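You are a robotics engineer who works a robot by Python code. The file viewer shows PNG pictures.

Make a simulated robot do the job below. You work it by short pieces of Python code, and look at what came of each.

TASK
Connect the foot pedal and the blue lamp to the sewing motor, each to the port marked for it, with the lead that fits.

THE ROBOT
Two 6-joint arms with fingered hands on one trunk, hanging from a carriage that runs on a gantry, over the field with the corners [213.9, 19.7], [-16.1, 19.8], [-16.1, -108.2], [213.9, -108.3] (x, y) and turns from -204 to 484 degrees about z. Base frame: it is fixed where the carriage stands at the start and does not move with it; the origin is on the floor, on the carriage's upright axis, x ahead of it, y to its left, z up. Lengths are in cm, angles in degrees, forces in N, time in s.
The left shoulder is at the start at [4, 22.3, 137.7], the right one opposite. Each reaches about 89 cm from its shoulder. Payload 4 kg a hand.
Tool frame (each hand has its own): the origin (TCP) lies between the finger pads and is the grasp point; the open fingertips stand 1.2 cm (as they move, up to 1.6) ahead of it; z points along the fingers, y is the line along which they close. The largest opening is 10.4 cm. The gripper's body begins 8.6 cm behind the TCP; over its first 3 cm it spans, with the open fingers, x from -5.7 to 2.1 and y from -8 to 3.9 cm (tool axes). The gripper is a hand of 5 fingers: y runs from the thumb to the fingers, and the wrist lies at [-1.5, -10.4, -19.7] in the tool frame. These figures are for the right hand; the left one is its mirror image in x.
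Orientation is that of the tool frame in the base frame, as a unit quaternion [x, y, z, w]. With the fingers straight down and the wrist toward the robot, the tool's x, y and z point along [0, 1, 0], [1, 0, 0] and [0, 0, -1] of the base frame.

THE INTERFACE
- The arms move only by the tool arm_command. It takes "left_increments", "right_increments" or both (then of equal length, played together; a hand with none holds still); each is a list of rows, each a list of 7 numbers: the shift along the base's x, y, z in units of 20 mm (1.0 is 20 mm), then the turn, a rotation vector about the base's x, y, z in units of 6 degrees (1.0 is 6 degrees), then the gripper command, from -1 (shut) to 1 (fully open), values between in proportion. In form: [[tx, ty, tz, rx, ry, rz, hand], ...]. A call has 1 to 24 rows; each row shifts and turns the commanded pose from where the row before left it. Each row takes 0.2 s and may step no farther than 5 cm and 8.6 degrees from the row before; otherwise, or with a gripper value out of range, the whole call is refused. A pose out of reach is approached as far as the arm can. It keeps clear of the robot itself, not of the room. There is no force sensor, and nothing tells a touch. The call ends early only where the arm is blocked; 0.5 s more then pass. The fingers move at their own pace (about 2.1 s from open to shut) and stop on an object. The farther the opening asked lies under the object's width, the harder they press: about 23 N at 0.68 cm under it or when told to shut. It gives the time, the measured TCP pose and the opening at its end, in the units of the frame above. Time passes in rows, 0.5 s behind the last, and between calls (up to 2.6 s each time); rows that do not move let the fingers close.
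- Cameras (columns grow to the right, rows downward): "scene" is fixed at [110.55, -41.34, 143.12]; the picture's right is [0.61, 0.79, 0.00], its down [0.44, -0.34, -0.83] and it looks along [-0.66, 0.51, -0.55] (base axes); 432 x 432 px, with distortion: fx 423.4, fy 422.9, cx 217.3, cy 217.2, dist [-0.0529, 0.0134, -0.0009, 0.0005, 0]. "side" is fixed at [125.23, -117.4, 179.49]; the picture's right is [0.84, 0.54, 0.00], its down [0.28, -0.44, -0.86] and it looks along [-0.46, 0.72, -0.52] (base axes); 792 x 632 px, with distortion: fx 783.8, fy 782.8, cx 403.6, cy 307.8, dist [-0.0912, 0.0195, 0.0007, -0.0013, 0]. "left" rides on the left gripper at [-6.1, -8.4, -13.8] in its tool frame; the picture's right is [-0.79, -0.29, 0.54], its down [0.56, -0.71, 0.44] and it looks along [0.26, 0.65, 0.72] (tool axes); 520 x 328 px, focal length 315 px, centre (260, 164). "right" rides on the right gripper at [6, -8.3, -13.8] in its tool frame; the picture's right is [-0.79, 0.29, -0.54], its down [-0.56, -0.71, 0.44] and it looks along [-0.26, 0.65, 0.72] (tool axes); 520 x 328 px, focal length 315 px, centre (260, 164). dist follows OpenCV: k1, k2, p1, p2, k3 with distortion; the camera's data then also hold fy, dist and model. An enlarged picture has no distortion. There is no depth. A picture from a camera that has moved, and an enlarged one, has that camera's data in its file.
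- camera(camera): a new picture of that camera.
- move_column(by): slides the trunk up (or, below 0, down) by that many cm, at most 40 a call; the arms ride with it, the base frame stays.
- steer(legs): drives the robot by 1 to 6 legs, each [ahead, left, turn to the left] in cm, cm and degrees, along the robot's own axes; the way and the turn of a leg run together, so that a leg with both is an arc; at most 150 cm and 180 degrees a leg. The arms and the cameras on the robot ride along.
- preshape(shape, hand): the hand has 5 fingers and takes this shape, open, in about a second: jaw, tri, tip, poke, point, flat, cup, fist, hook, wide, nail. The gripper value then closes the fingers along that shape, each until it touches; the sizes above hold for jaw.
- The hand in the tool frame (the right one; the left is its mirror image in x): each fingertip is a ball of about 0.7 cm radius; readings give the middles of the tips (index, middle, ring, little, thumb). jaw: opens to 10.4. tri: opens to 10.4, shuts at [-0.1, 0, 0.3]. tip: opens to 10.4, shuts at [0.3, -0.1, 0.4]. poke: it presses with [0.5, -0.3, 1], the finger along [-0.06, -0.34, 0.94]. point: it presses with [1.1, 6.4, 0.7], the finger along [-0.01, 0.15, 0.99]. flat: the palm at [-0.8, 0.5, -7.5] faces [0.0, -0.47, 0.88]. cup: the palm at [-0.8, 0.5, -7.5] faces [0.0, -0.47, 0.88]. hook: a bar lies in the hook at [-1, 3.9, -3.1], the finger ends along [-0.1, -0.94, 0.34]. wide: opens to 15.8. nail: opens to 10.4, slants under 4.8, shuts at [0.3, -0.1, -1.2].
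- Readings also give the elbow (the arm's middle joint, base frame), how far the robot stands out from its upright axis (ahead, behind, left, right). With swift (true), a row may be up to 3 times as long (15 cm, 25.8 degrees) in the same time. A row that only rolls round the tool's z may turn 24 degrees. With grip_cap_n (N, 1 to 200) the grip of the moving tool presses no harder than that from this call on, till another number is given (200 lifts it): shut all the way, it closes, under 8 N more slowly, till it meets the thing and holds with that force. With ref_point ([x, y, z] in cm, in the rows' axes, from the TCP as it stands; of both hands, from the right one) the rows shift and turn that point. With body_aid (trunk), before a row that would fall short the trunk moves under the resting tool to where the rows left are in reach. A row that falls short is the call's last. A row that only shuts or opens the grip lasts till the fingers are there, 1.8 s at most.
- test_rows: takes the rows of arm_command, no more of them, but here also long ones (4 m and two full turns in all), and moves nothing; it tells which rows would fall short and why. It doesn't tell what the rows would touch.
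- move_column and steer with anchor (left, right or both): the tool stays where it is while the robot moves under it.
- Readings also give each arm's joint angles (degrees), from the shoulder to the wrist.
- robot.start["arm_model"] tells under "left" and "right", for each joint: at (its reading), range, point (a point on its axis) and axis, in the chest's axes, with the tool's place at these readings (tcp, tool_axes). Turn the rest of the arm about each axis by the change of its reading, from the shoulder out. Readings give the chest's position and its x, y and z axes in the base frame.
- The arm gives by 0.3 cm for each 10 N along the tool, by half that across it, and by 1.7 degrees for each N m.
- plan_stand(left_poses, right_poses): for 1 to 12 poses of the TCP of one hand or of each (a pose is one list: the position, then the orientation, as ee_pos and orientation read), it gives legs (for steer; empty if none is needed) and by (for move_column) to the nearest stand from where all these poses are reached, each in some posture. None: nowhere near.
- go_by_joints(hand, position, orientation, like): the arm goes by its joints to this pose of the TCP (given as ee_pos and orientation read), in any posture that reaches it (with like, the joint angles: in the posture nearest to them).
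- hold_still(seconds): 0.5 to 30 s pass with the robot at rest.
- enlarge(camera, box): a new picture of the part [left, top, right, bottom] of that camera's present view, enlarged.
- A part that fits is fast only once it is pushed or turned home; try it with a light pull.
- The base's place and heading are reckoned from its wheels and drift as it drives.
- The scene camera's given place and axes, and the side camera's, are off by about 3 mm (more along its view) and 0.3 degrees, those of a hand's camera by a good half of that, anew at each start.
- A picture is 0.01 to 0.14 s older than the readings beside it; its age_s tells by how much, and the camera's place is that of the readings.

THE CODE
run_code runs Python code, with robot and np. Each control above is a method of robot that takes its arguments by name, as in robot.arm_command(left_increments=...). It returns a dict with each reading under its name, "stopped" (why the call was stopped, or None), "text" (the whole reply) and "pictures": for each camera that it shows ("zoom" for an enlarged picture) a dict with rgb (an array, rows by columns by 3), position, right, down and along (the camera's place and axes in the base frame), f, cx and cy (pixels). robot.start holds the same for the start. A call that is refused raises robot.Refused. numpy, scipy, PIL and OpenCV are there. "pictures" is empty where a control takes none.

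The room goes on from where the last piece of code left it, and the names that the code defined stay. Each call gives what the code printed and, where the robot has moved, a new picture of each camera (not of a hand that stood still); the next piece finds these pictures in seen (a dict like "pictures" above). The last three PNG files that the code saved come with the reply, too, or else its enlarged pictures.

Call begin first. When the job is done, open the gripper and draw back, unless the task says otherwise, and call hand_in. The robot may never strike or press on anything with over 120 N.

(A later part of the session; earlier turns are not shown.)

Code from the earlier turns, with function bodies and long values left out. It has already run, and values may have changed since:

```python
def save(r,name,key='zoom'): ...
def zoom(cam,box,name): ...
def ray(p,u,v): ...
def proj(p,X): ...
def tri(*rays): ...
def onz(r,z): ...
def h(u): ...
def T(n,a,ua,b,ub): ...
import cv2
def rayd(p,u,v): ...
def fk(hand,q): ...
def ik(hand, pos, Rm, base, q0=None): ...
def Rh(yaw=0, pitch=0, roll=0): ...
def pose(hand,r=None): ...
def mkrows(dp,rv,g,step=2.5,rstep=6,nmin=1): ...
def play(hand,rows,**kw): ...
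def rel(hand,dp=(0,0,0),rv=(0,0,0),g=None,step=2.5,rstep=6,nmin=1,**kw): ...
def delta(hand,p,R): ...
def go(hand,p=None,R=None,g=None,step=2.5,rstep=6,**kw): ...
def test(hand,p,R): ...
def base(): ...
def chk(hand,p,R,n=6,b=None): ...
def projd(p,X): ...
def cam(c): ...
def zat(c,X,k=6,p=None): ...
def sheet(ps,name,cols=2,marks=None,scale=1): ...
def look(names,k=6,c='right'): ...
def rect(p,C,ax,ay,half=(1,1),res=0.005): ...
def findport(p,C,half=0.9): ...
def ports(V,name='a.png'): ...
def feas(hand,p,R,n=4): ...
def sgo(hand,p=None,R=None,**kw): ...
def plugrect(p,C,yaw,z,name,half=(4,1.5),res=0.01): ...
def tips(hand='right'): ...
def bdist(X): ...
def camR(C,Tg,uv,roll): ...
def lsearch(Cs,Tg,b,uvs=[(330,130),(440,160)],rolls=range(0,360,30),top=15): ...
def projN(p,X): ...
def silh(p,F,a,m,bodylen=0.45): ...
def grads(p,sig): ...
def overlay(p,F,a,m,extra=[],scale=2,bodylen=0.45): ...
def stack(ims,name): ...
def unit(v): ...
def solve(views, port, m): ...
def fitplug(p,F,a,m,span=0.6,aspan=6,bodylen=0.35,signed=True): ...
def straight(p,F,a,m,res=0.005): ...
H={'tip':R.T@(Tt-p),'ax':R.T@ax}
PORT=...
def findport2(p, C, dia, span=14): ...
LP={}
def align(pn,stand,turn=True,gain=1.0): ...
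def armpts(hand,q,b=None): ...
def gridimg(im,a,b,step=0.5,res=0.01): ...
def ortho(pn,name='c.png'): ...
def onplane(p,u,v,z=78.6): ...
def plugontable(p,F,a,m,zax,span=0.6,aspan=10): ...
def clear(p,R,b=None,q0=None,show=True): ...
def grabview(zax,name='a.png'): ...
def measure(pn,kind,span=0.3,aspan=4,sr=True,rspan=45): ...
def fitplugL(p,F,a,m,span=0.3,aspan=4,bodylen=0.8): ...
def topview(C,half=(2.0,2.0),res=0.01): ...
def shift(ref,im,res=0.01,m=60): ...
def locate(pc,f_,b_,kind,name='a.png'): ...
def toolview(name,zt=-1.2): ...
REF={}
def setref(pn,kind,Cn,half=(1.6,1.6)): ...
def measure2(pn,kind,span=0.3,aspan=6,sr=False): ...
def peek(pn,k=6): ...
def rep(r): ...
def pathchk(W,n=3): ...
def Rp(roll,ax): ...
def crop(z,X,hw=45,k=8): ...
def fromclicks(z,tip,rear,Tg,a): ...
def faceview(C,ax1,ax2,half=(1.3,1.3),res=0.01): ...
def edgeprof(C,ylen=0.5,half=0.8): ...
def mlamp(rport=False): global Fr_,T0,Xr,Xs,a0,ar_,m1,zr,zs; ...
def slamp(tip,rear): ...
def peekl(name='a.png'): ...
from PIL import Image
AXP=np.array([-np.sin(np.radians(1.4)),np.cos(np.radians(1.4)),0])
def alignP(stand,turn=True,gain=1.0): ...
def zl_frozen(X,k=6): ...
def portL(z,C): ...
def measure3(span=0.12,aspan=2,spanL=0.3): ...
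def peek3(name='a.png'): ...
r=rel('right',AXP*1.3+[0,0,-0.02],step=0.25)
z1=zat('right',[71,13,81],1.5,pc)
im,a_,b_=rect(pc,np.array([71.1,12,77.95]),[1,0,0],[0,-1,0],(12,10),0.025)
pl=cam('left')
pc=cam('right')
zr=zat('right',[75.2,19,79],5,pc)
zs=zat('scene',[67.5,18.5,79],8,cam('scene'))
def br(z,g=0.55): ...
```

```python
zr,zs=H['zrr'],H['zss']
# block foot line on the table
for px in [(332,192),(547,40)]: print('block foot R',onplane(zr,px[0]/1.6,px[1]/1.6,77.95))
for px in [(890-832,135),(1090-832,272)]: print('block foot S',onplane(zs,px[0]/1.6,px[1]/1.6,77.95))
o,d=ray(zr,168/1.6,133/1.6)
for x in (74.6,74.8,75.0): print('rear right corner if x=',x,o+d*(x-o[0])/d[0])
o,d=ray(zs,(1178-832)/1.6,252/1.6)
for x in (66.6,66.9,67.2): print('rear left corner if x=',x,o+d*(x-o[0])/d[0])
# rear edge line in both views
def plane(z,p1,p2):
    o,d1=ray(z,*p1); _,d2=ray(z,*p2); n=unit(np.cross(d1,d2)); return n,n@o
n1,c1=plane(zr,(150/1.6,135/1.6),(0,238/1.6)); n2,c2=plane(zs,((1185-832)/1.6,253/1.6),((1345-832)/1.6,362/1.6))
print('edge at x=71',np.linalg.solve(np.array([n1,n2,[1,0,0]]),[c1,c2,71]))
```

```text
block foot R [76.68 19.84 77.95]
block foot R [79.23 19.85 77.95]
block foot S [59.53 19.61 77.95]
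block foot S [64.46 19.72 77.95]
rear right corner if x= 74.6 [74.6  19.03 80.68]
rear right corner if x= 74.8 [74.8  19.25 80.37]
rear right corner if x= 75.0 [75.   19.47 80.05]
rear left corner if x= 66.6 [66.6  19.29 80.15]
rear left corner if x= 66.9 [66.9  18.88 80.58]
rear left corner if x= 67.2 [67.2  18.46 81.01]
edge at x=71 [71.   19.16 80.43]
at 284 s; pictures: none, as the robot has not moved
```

```python
def blockref():
    return zat('scene',[55,20,88],3)['rgb'].astype('f4').mean(2)
B0=blockref(); Image.fromarray(B0.astype('u1')).save('c.png')
def blockchk():
    B1=blockref(); t=B0[20:220,200:400]; (dx,dy),resp=cv2.phaseCorrelate(t,B1[20:220,200:400],cv2.createHanningWindow((200,200),cv2.CV_32F)); print('block shift px %.2f %.2f (%.2f)'%(dx,dy,resp))
r=rel('right',AXP*0.7,step=0.15); rep(r)
peek3(); blockchk()
```

```text
[71.1, 3.03, 82.04] [0.65, 1.09, 0.31] [-0.05, -1.24, 0.32] 0.87
corner (array([-0.01,  0.6 ]), np.float32(0.8616998))
block shift px -0.02 -0.02 (0.97)
at 285 s; pictures: scene, right, side, c.png, a.png
```

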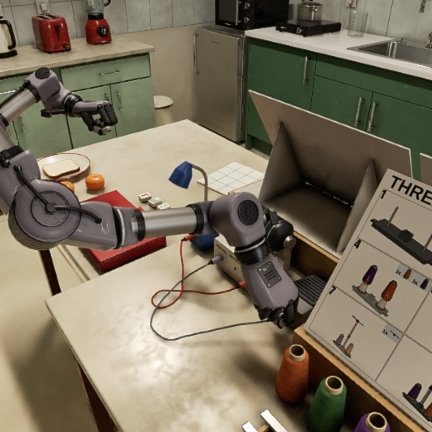

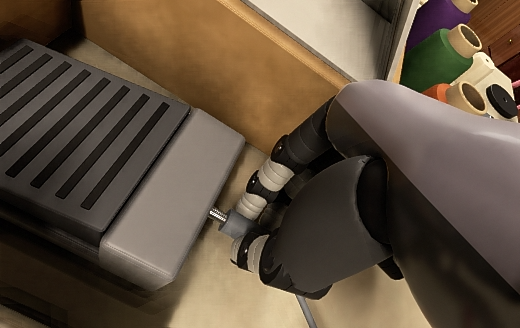

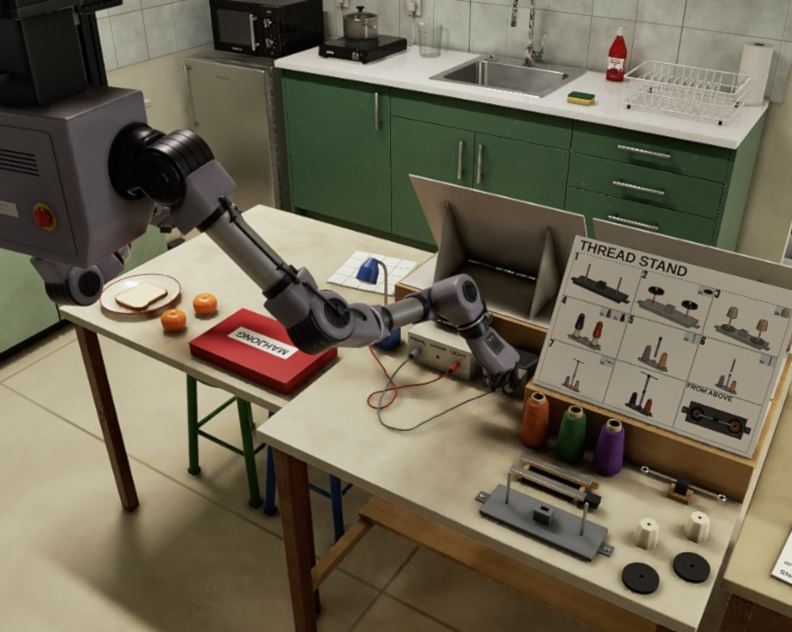

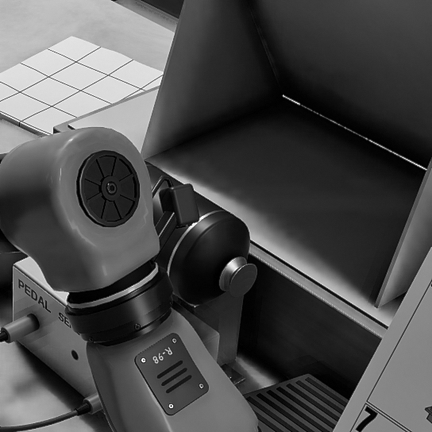

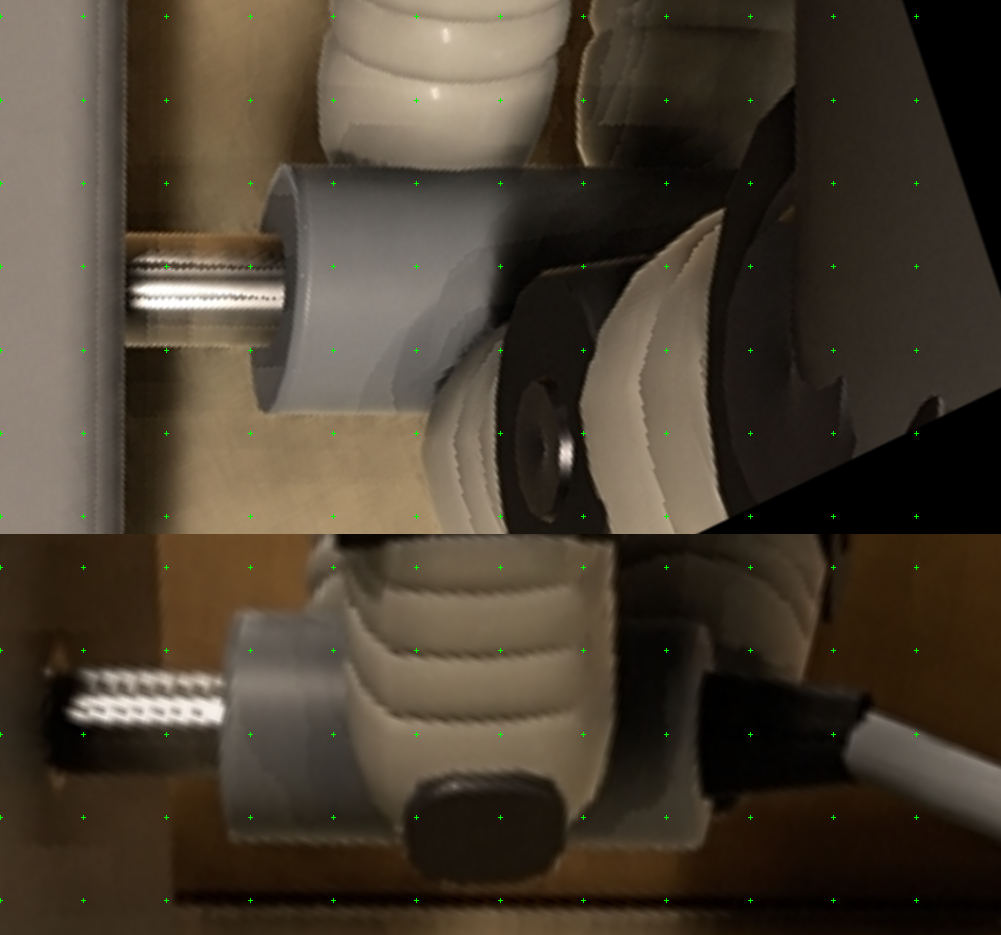

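```python
r=rel('right',AXP*0.4,step=0.15); rep(r)
peek3(); blockchk(); print(r['chest position'] if 'chest position' in r else '', r['left_ee_pos'])
```

```text
[71.14, 3.29, 81.94] [0.65, 1.09, 0.31] [-0.05, -1.24, 0.32] 0.86
corner (array([0.  , 0.48]), np.float32(0.8453574))
block shift px -0.06 -0.05 (0.93)
[10.2, -45.39, 134.7] [4.64, 2.25, 96.91]
at 286 s; pictures: scene, side, a.png
```

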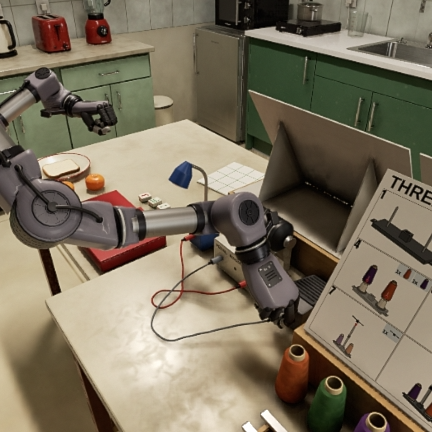

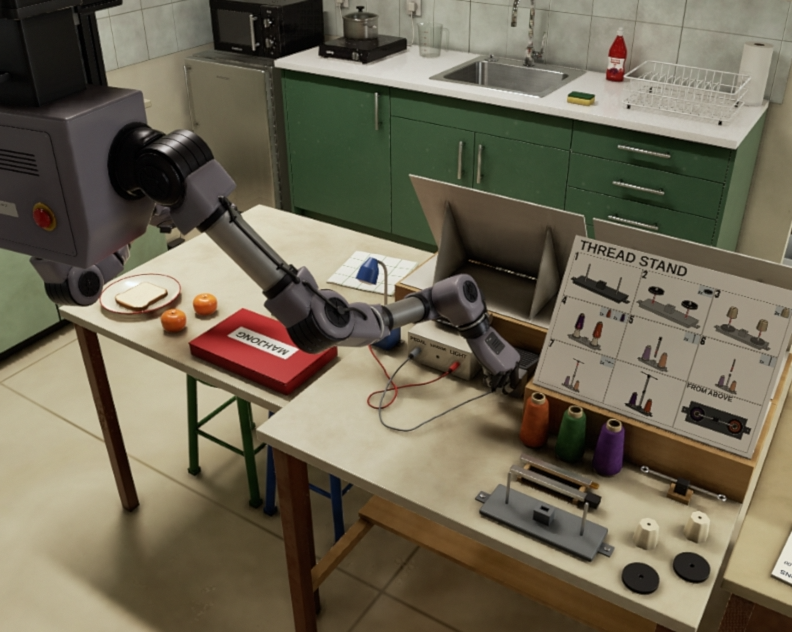

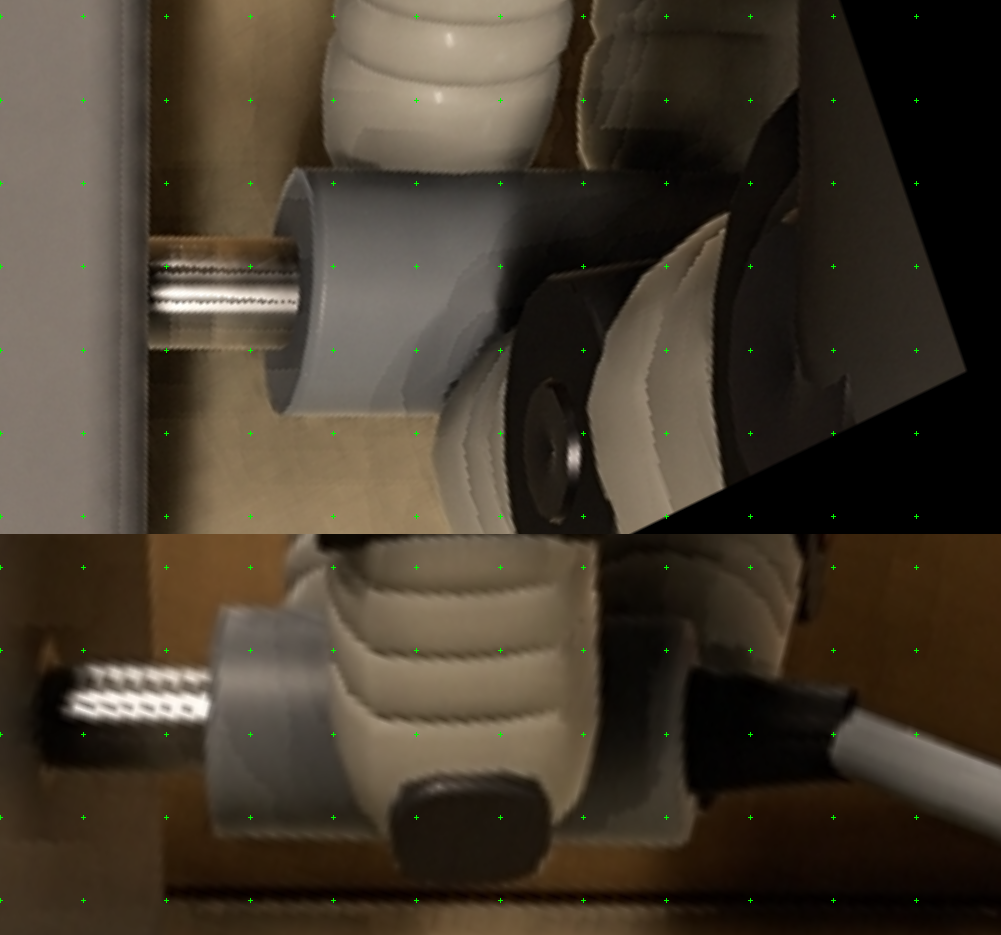

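```python
r=rel('right',AXP*0.3+[0,0,0.12],step=0.12); rep(r)
peek3(); blockchk(); print(r['chest position'], r['left_ee_pos'])
```

```text
[71.18, 3.64, 82.08] [0.65, 1.09, 0.31] [-0.44, -1.19, 0.19] 0.8
corner (array([-0.08,  0.55]), np.float32(0.82140523))
block shift px -0.06 -0.06 (0.91)
[10.22, -45.39, 134.7] [4.66, 2.25, 96.91]
at 287 s; pictures: scene, right, side, a.png
```

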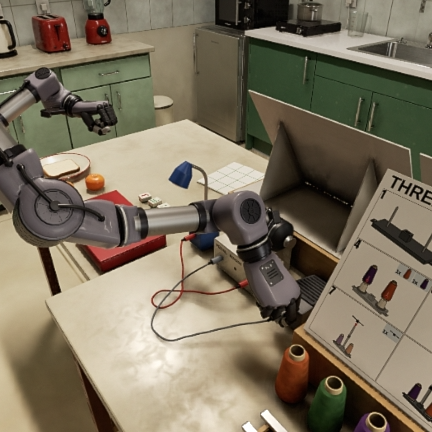

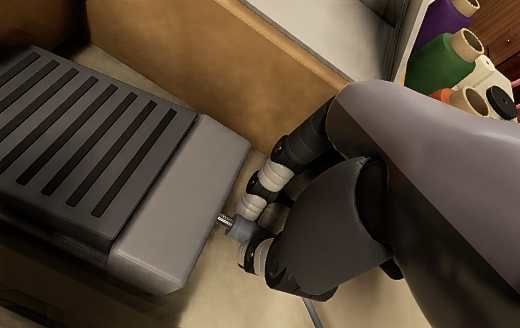

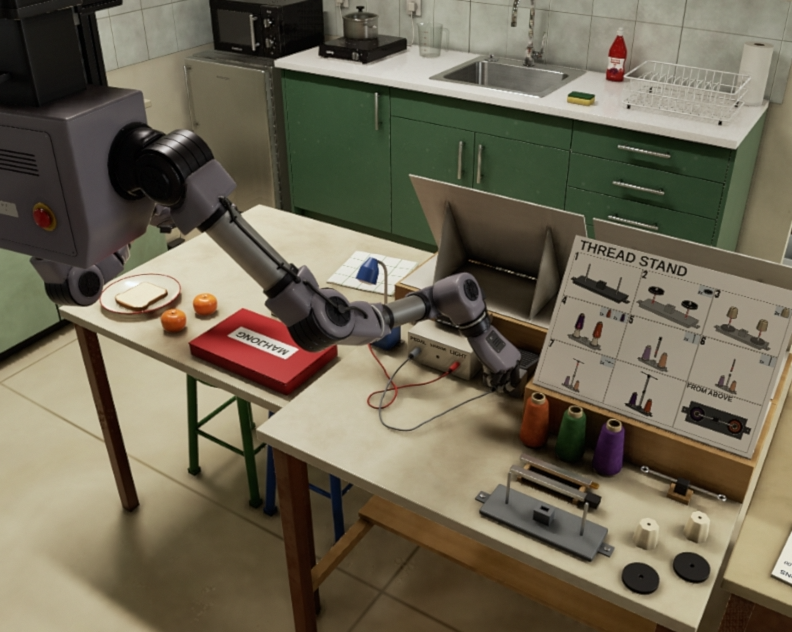

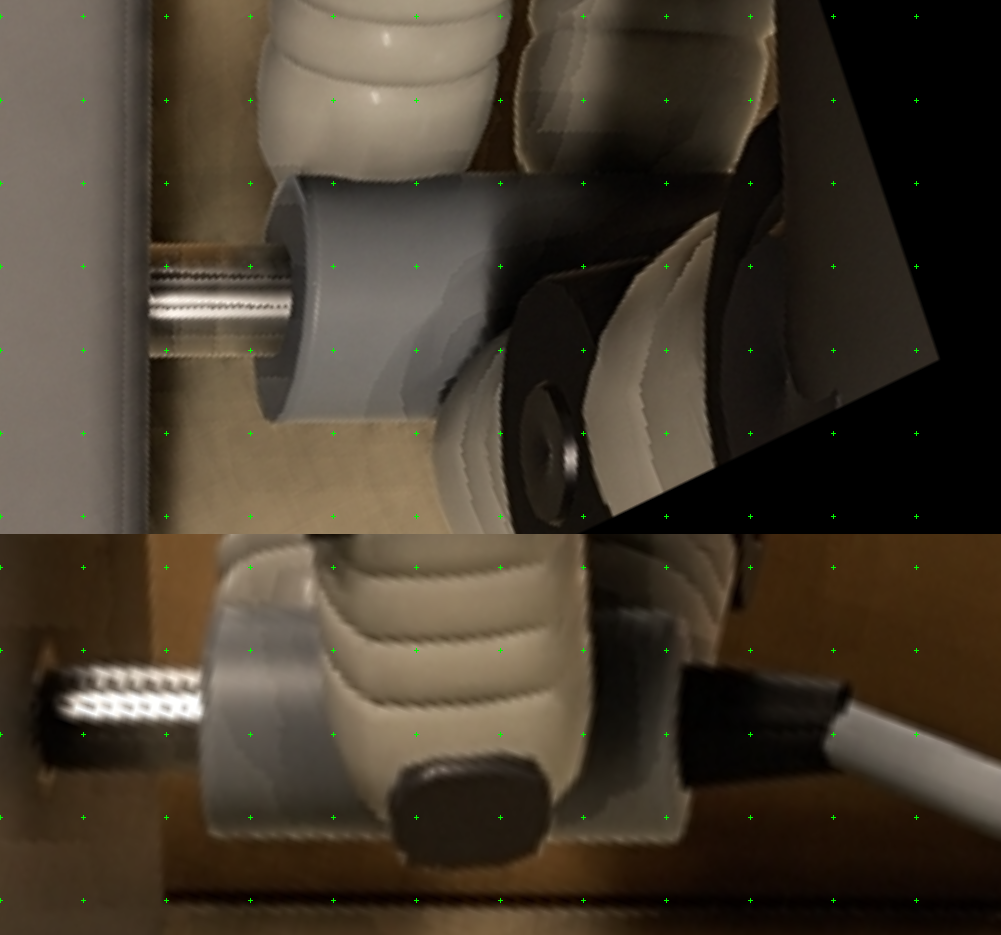

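```python
r=rel('right',-AXP*0.75+[0,0,-0.05],step=0.2); rep(r)
peek3('b.png')
r=rel('right',(0,0,0),g=-0.55,nmin=3); rep(r)
peek3(); blockchk()
```

```text
[70.98, 3.47, 82.07] [0.65, 1.09, 0.31] [-0.19, -1.17, 0.24] 0.79
corner (array([-0.05,  0.46]), np.float32(0.76481366))
[70.99, 3.77, 82.29] [0.7, 1.89, 0.35] [0.02, -2.0, 0.26] 2.52
corner (array([-0.07,  0.48]), np.float32(0.7793479))
block shift px -0.07 -0.07 (0.88)
at 290 s; pictures: scene, right, left, side, b.png, a.png
```

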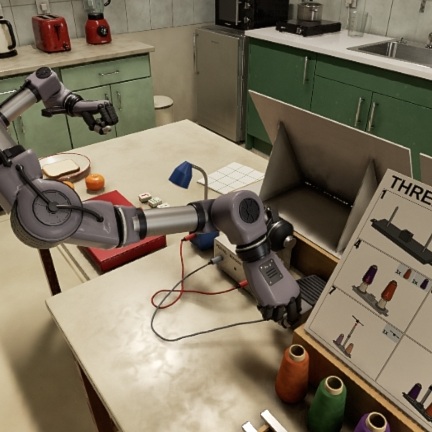

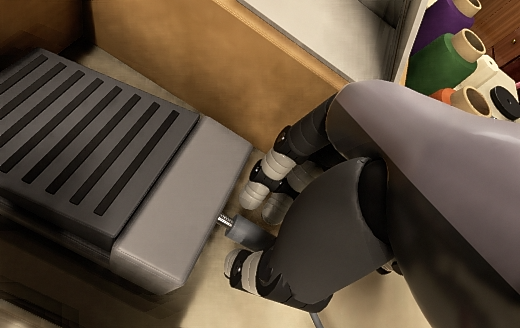

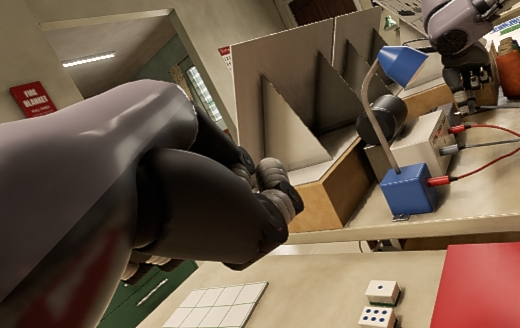

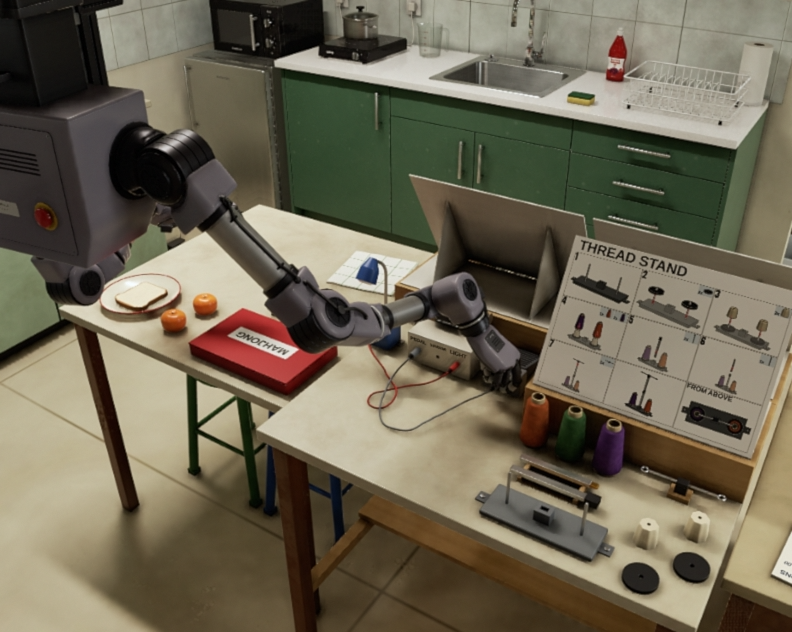

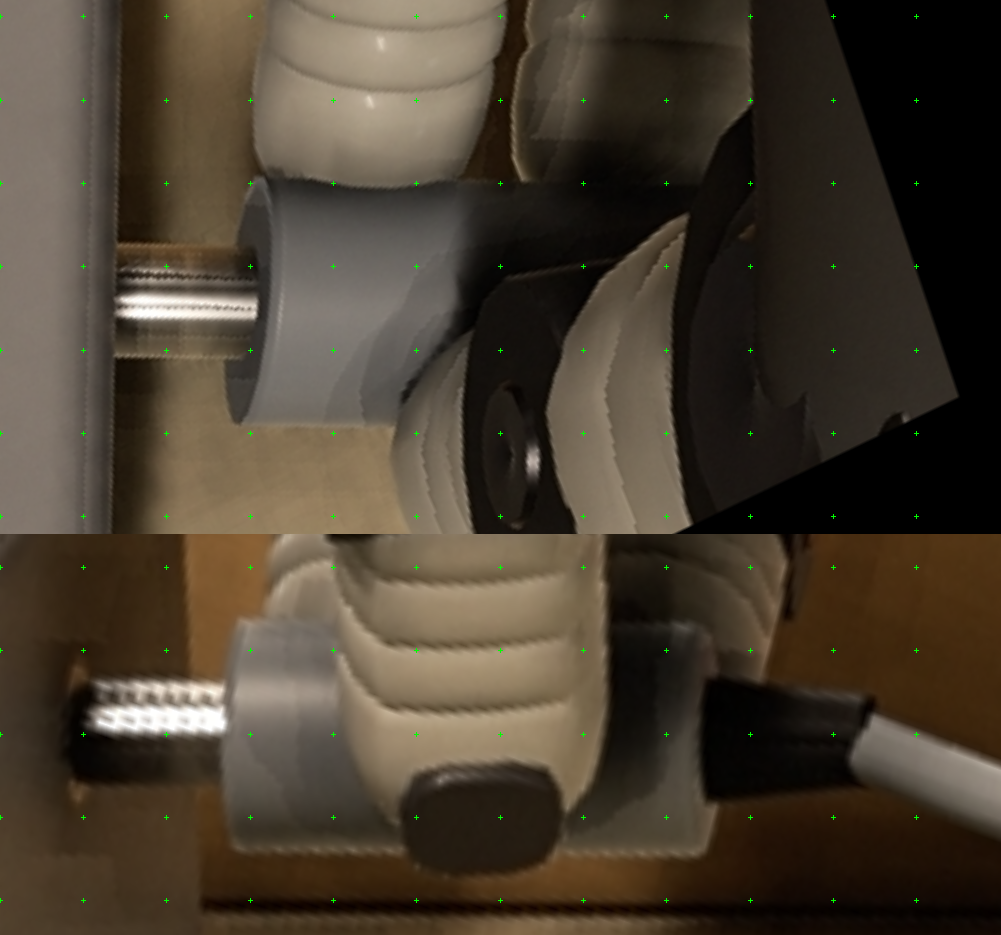

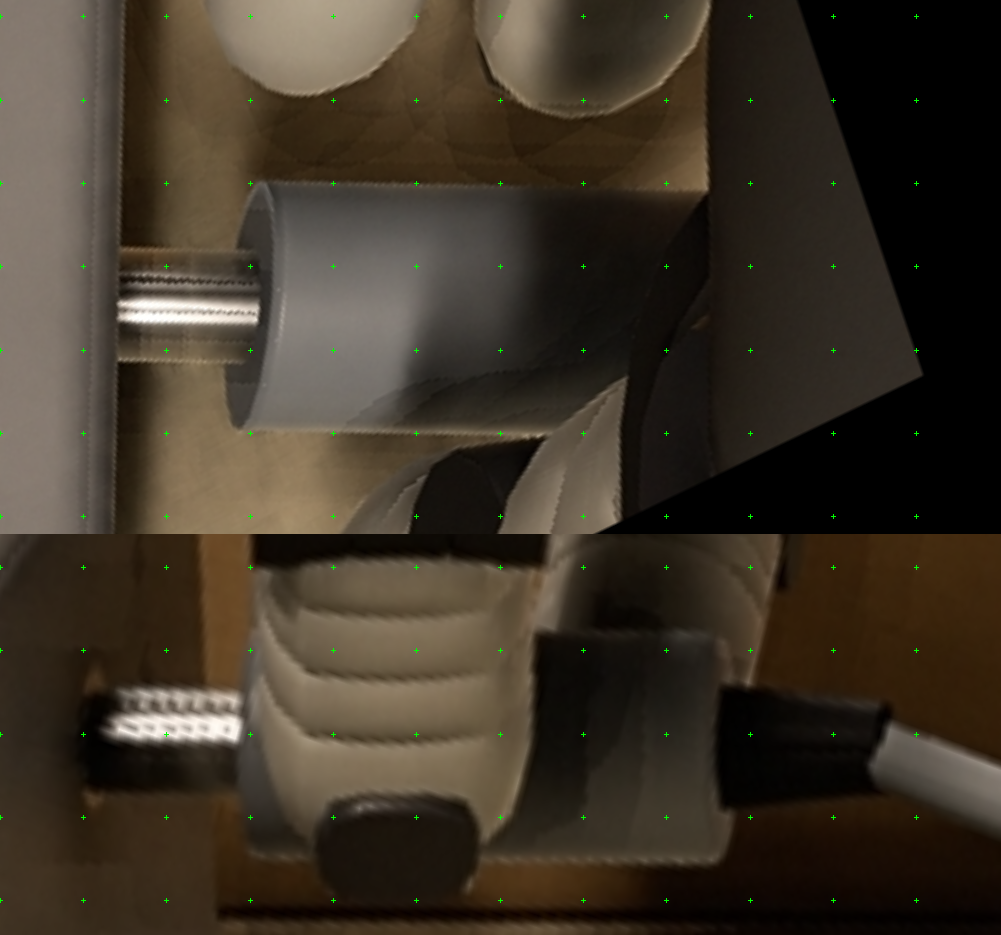

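```python
AXP=np.array([-np.sin(np.radians(0.3)),np.cos(np.radians(0.3)),0])
r=rel('right',-AXP*1.32+[0,0,-0.3],(0,0,-1.0),step=0.4); rep(r)
H['tip']=np.array([5.3,0,0.9])
def peek3(name='a.png'):
    port=PORT['ped']+[0,0.45,0]; pc=cam('right'); p,R=pose('right')
    H['zr']=zat('right',port-AXP*2.2,2.6,pc); H['zl']=zl_frozen(LP['ped']+[0,-1.5,0])
    ay=np.array([-AXP[1],AXP[0],0])
    i1,A,B=rect(H['zr'],port-AXP*2.5,-AXP,ay,(3.3,1.9),0.006); i1=gridimg(i1,A,B,res=0.006)
    z=H['zl']; v=unit(LP['ped']-z['position']); n=unit(np.cross(AXP,v)); n*=-np.sign(n[2])
    i2,A,B=rect(z,LP['ped']+[0,0.45,0]-AXP*2.5,-AXP,n,(3.3,1.3),0.006); i2=gridimg(i2,A,B,res=0.006)
    stack([i1,i2],name)
    im=topview(REF['ped']['C'],REF['ped']['half']); print('corner',shift(REF['ped']['im'],im))
peek3()
```

```text
[70.96, 2.28, 81.9] [0.7, 1.89, 0.35] [0.02, -2.0, 0.26] 2.52
corner (array([-0.13,  0.6 ]), np.float32(0.78274035))
at 291 s; pictures: scene, right, side, a.png
```

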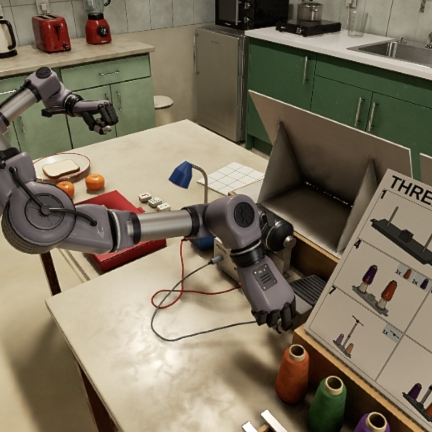

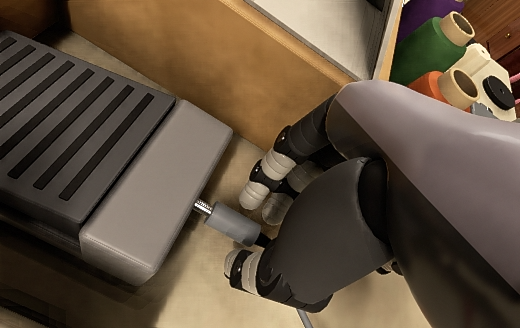

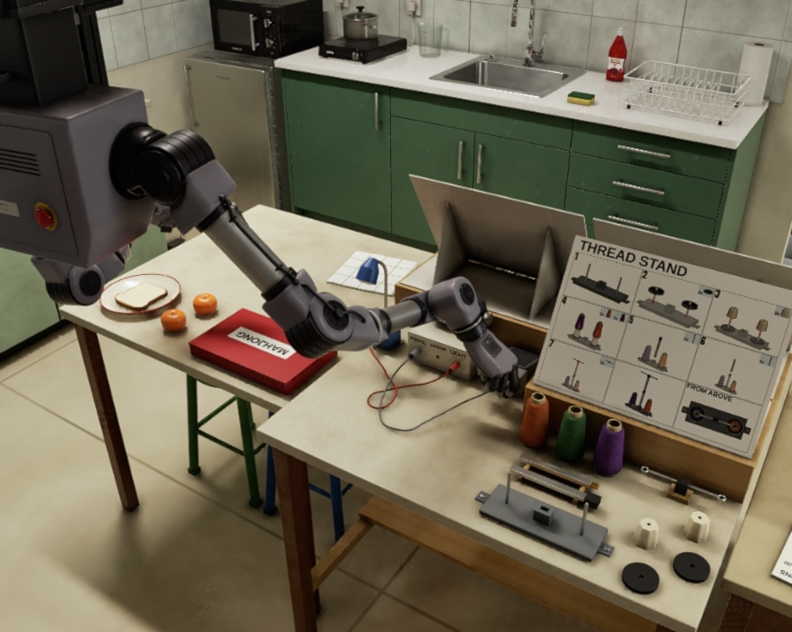

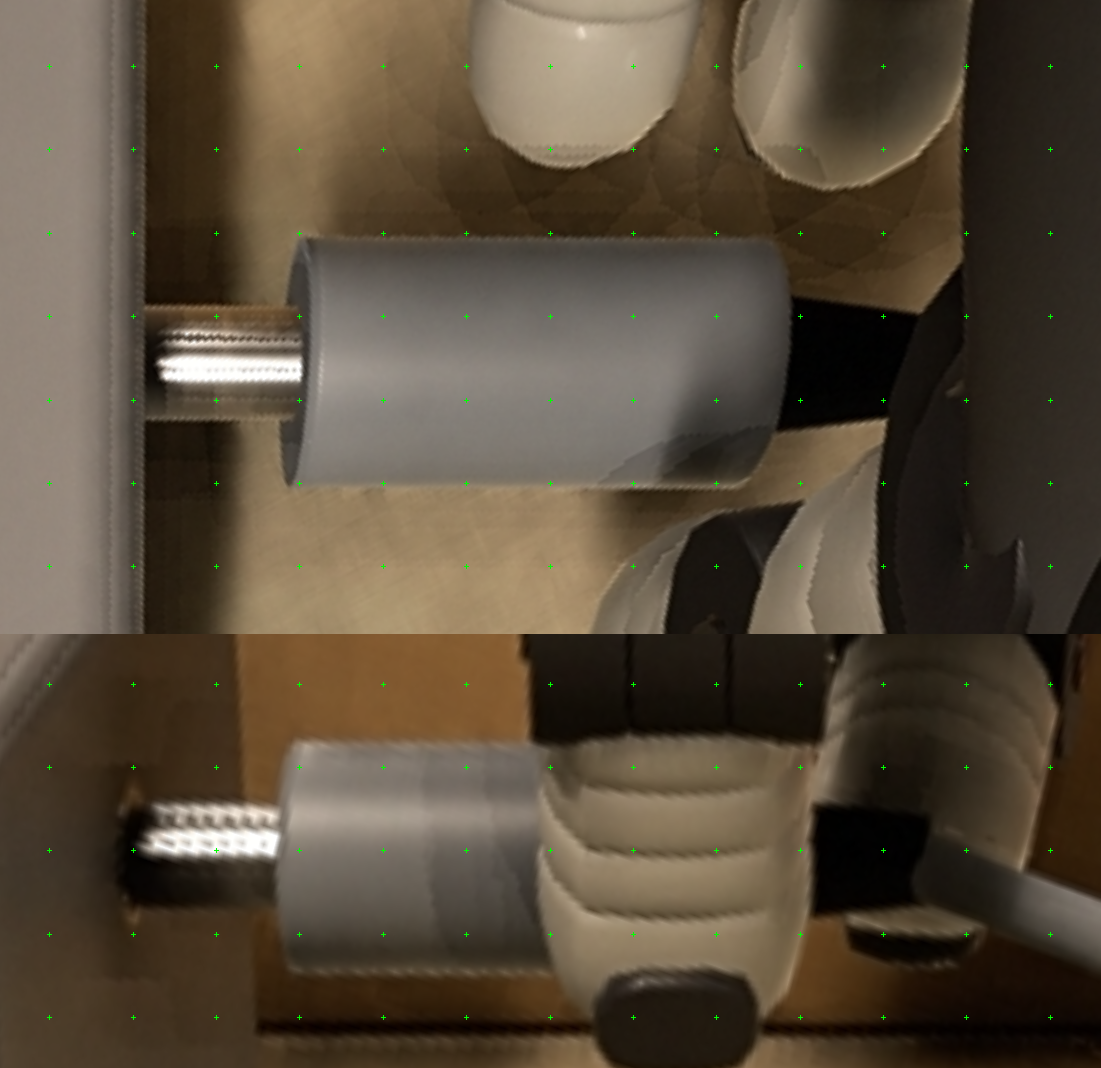

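```python
r=rel('right',-AXP*0.08,nmin=1)
r=rel('right',(0,0,0),g=-1,nmin=4,grip_cap_n=200); rep(r); print(r['right_fingertips'])
peek3()
```

```text
[70.99, 2.31, 81.95] [0.64, 0.94, 0.33] [-0.06, -1.38, 0.27] 0.43
[[0.64, 0.94, 0.33], [-0.99, 0.51, 0.35], [-2.58, -0.71, -6.07], [-4.15, -0.89, -6.68], [-0.06, -1.38, 0.27]]
corner (array([-0.13,  0.6 ]), np.float32(0.78468084))
at 293 s; pictures: scene, right, side, a.png
```

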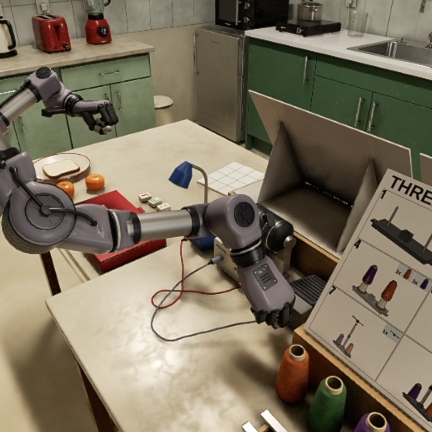

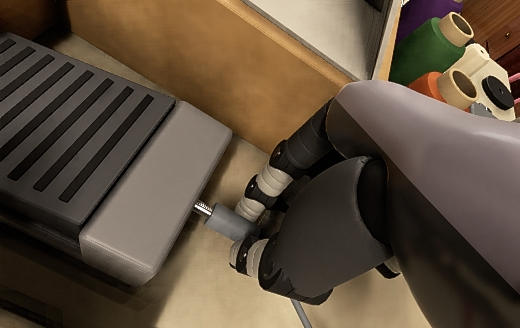

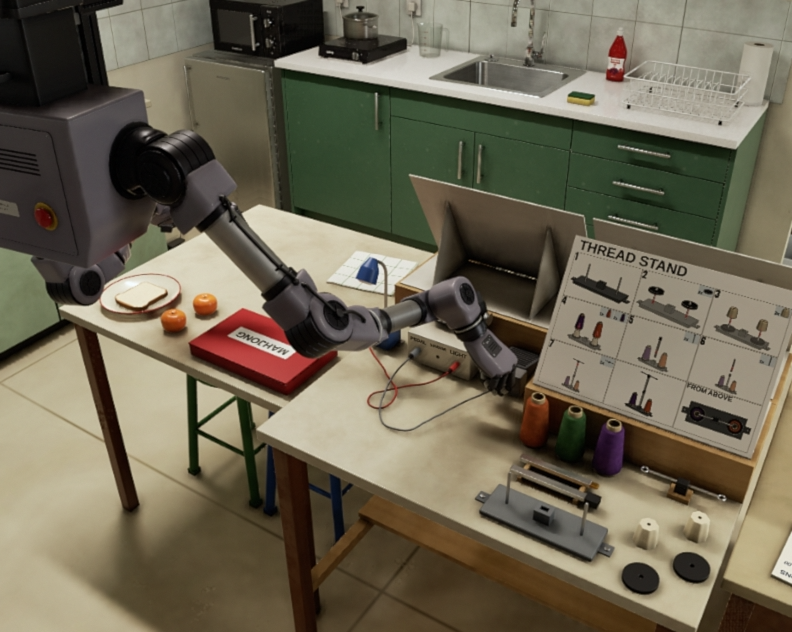

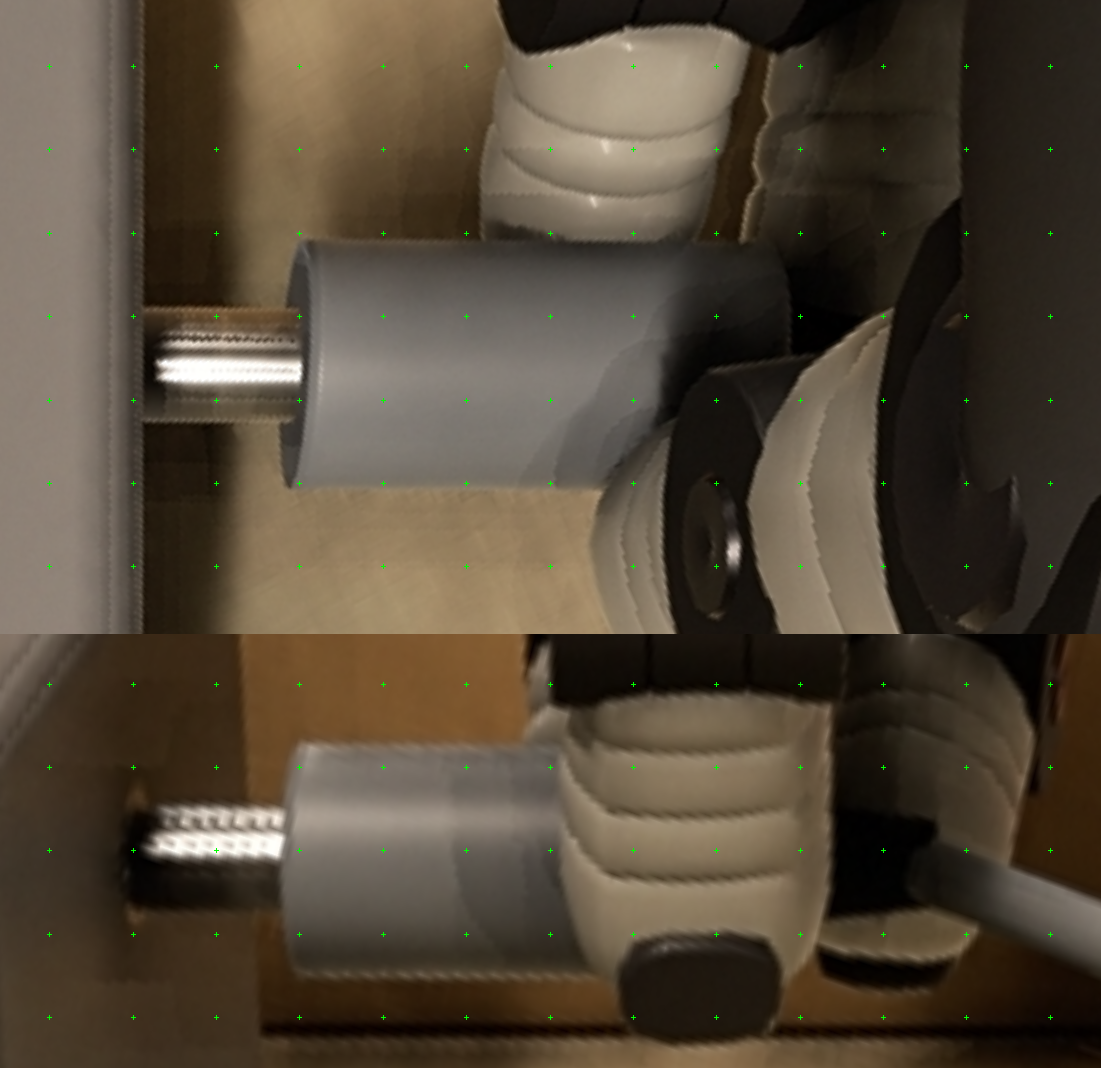

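```python
r=rel('right',AXP*1.0+[0,0,0.05],step=0.15); rep(r); print(r['right_fingertips'],r['chest position'])
peek3(); blockchk()
```

```text
[71.09, 2.5, 81.85] [0.65, 0.84, 0.49] [-0.2, -1.36, 0.29] 0.21
[[0.65, 0.84, 0.49], [-0.99, 0.51, 0.35], [-2.71, -0.46, -6.49], [-4.23, -0.72, -7.04], [-0.2, -1.36, 0.29]] [10.13, -45.33, 134.71]
corner (array([-0.19,  0.6 ]), np.float32(0.6856593))
block shift px -0.08 -0.04 (0.89)
at 295 s; pictures: scene, side, a.png
```

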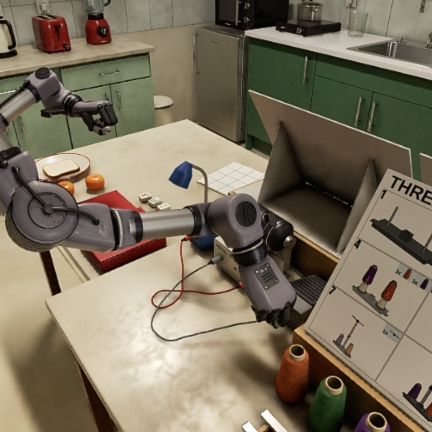

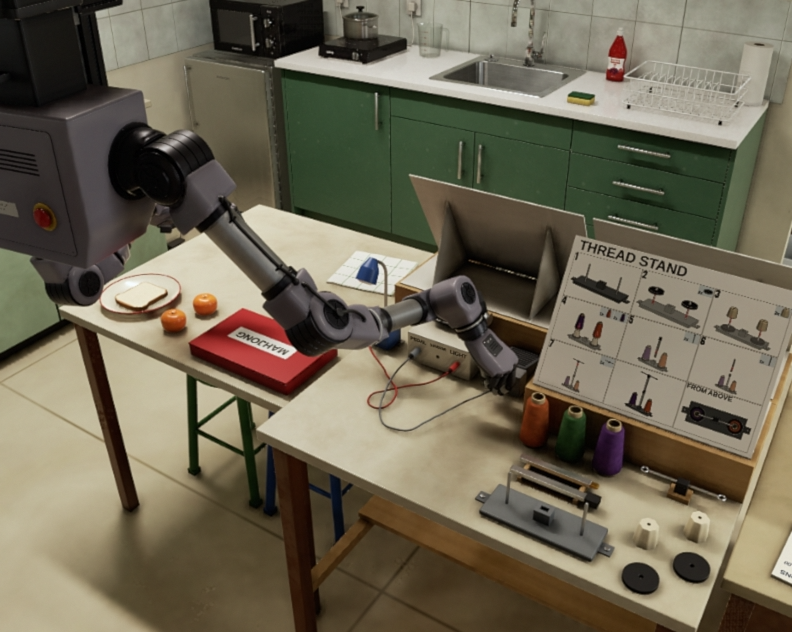

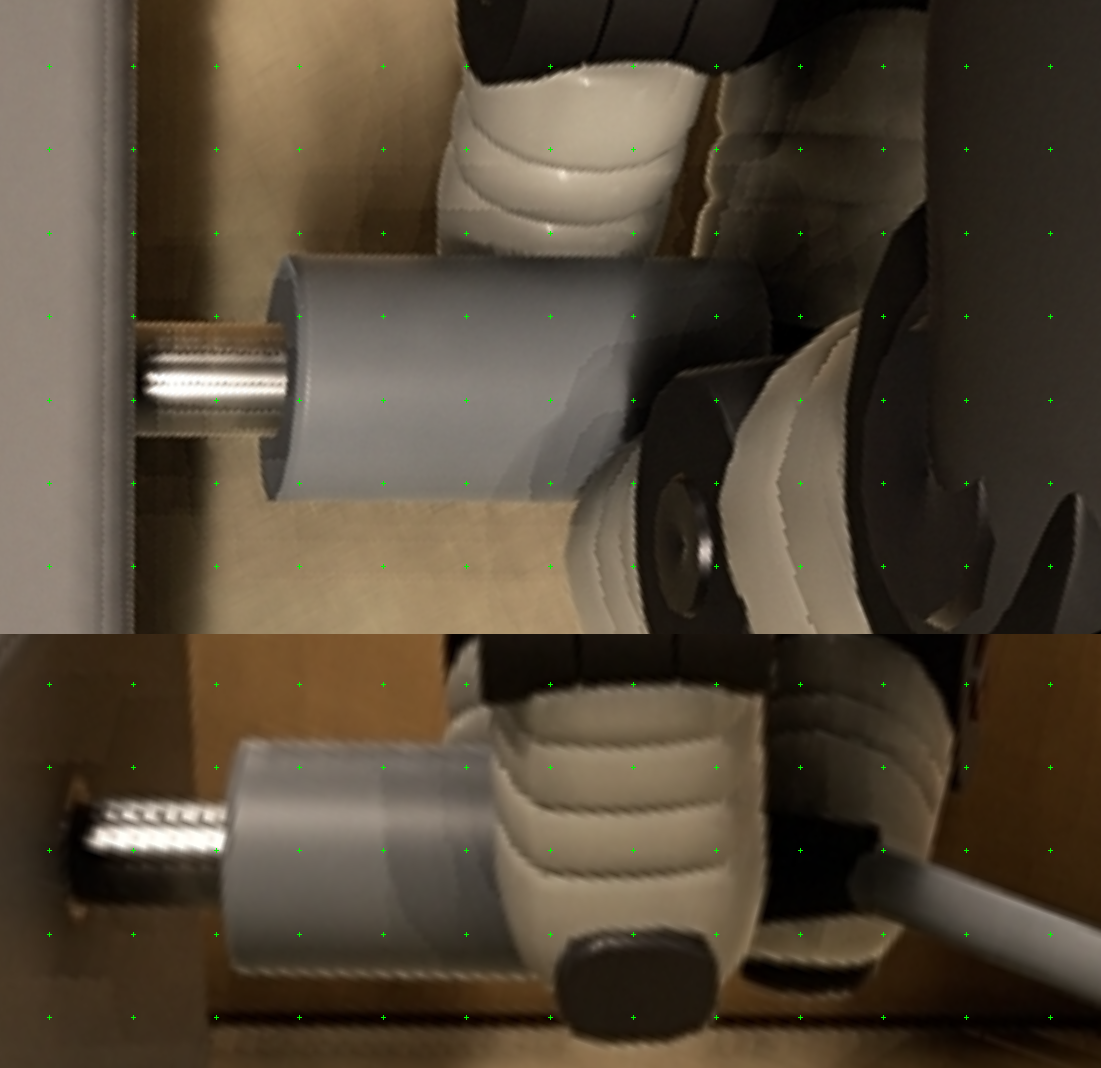

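```python
r=rel('right',AXP*0.3+[0,0,0.08],step=0.1); rep(r); print(r['right_fingertips'],r['chest position'])
peek3(); blockchk()
```

```text
[71.16, 3.04, 81.87] [0.65, 0.84, 0.49] [-0.2, -1.36, 0.29] 0.22
[[0.65, 0.84, 0.49], [-0.99, 0.51, 0.35], [-2.71, -0.46, -6.49], [-4.23, -0.72, -7.04], [-0.2, -1.36, 0.29]] [10.26, -45.18, 134.77]
corner (array([-0.15,  0.54]), np.float32(0.725894))
block shift px -0.08 -0.08 (0.87)
at 296 s; pictures: scene, right, side, a.png
```

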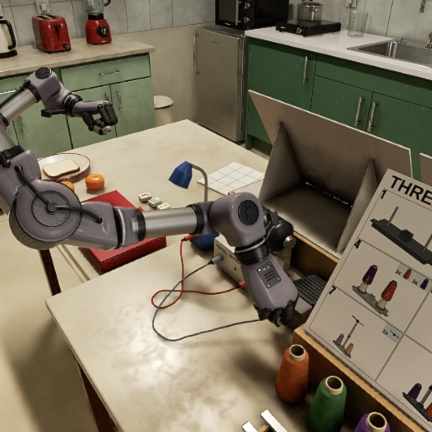

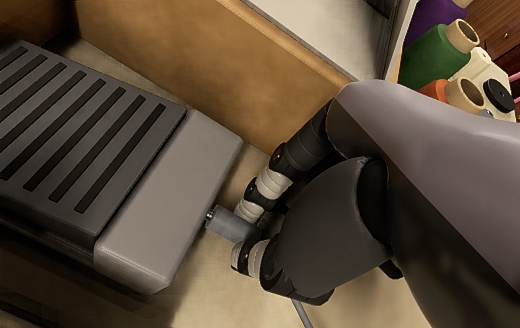

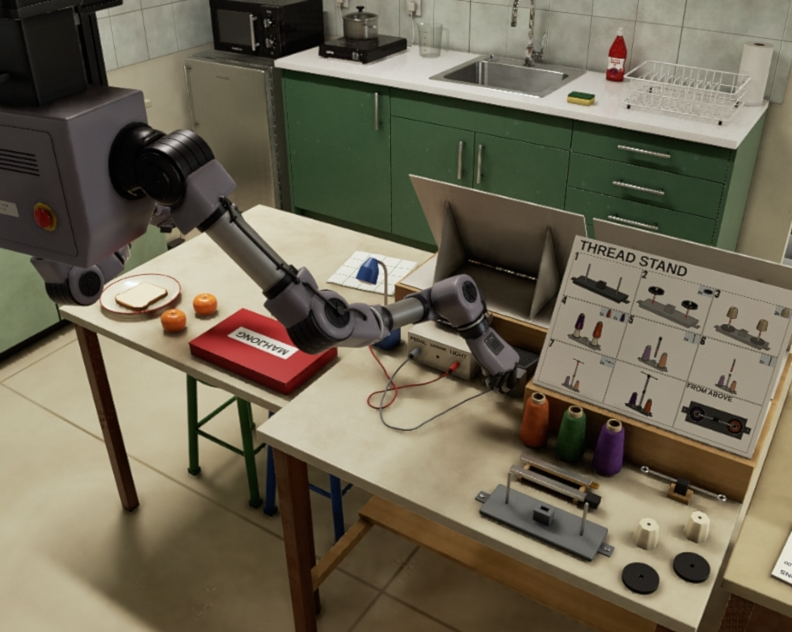

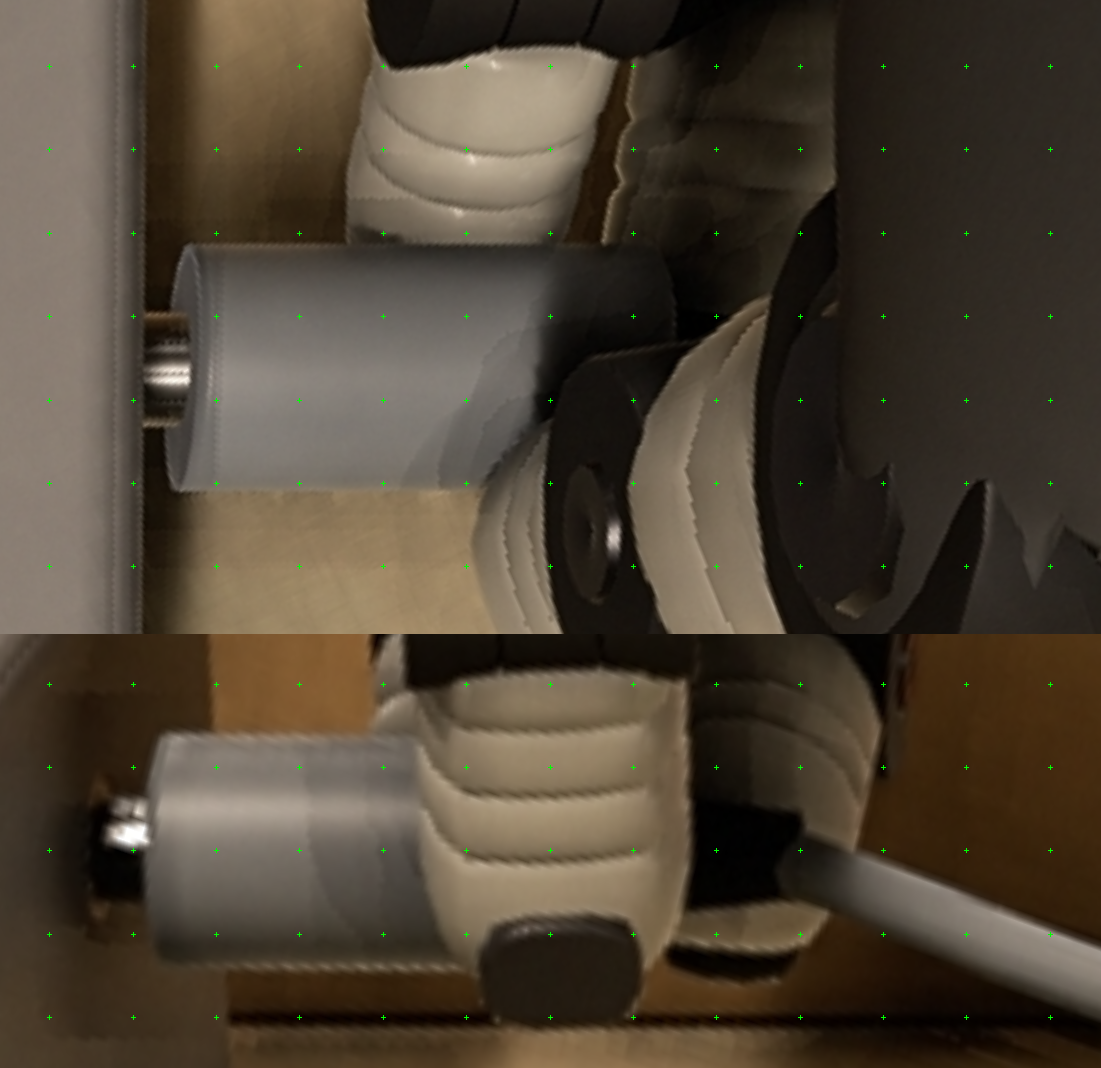

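```python
r=rel('right',AXP*0.55+[0,0,-0.02],step=0.12); rep(r); print(r['right_fingertips'],r['chest position'])
peek3(); blockchk()
```

```text
[71.08, 3.33, 81.87] [0.65, 0.84, 0.49] [-0.19, -1.47, 0.29] 0.22
[[0.65, 0.84, 0.49], [-0.99, 0.51, 0.35], [-2.71, -0.46, -6.49], [-4.23, -0.72, -7.04], [-0.19, -1.47, 0.29]] [10.07, -45.32, 134.72]
corner (array([-0.26,  0.59]), np.float32(0.7553176))
block shift px -0.07 -0.06 (0.85)
at 297 s; pictures: scene, side, a.png
```

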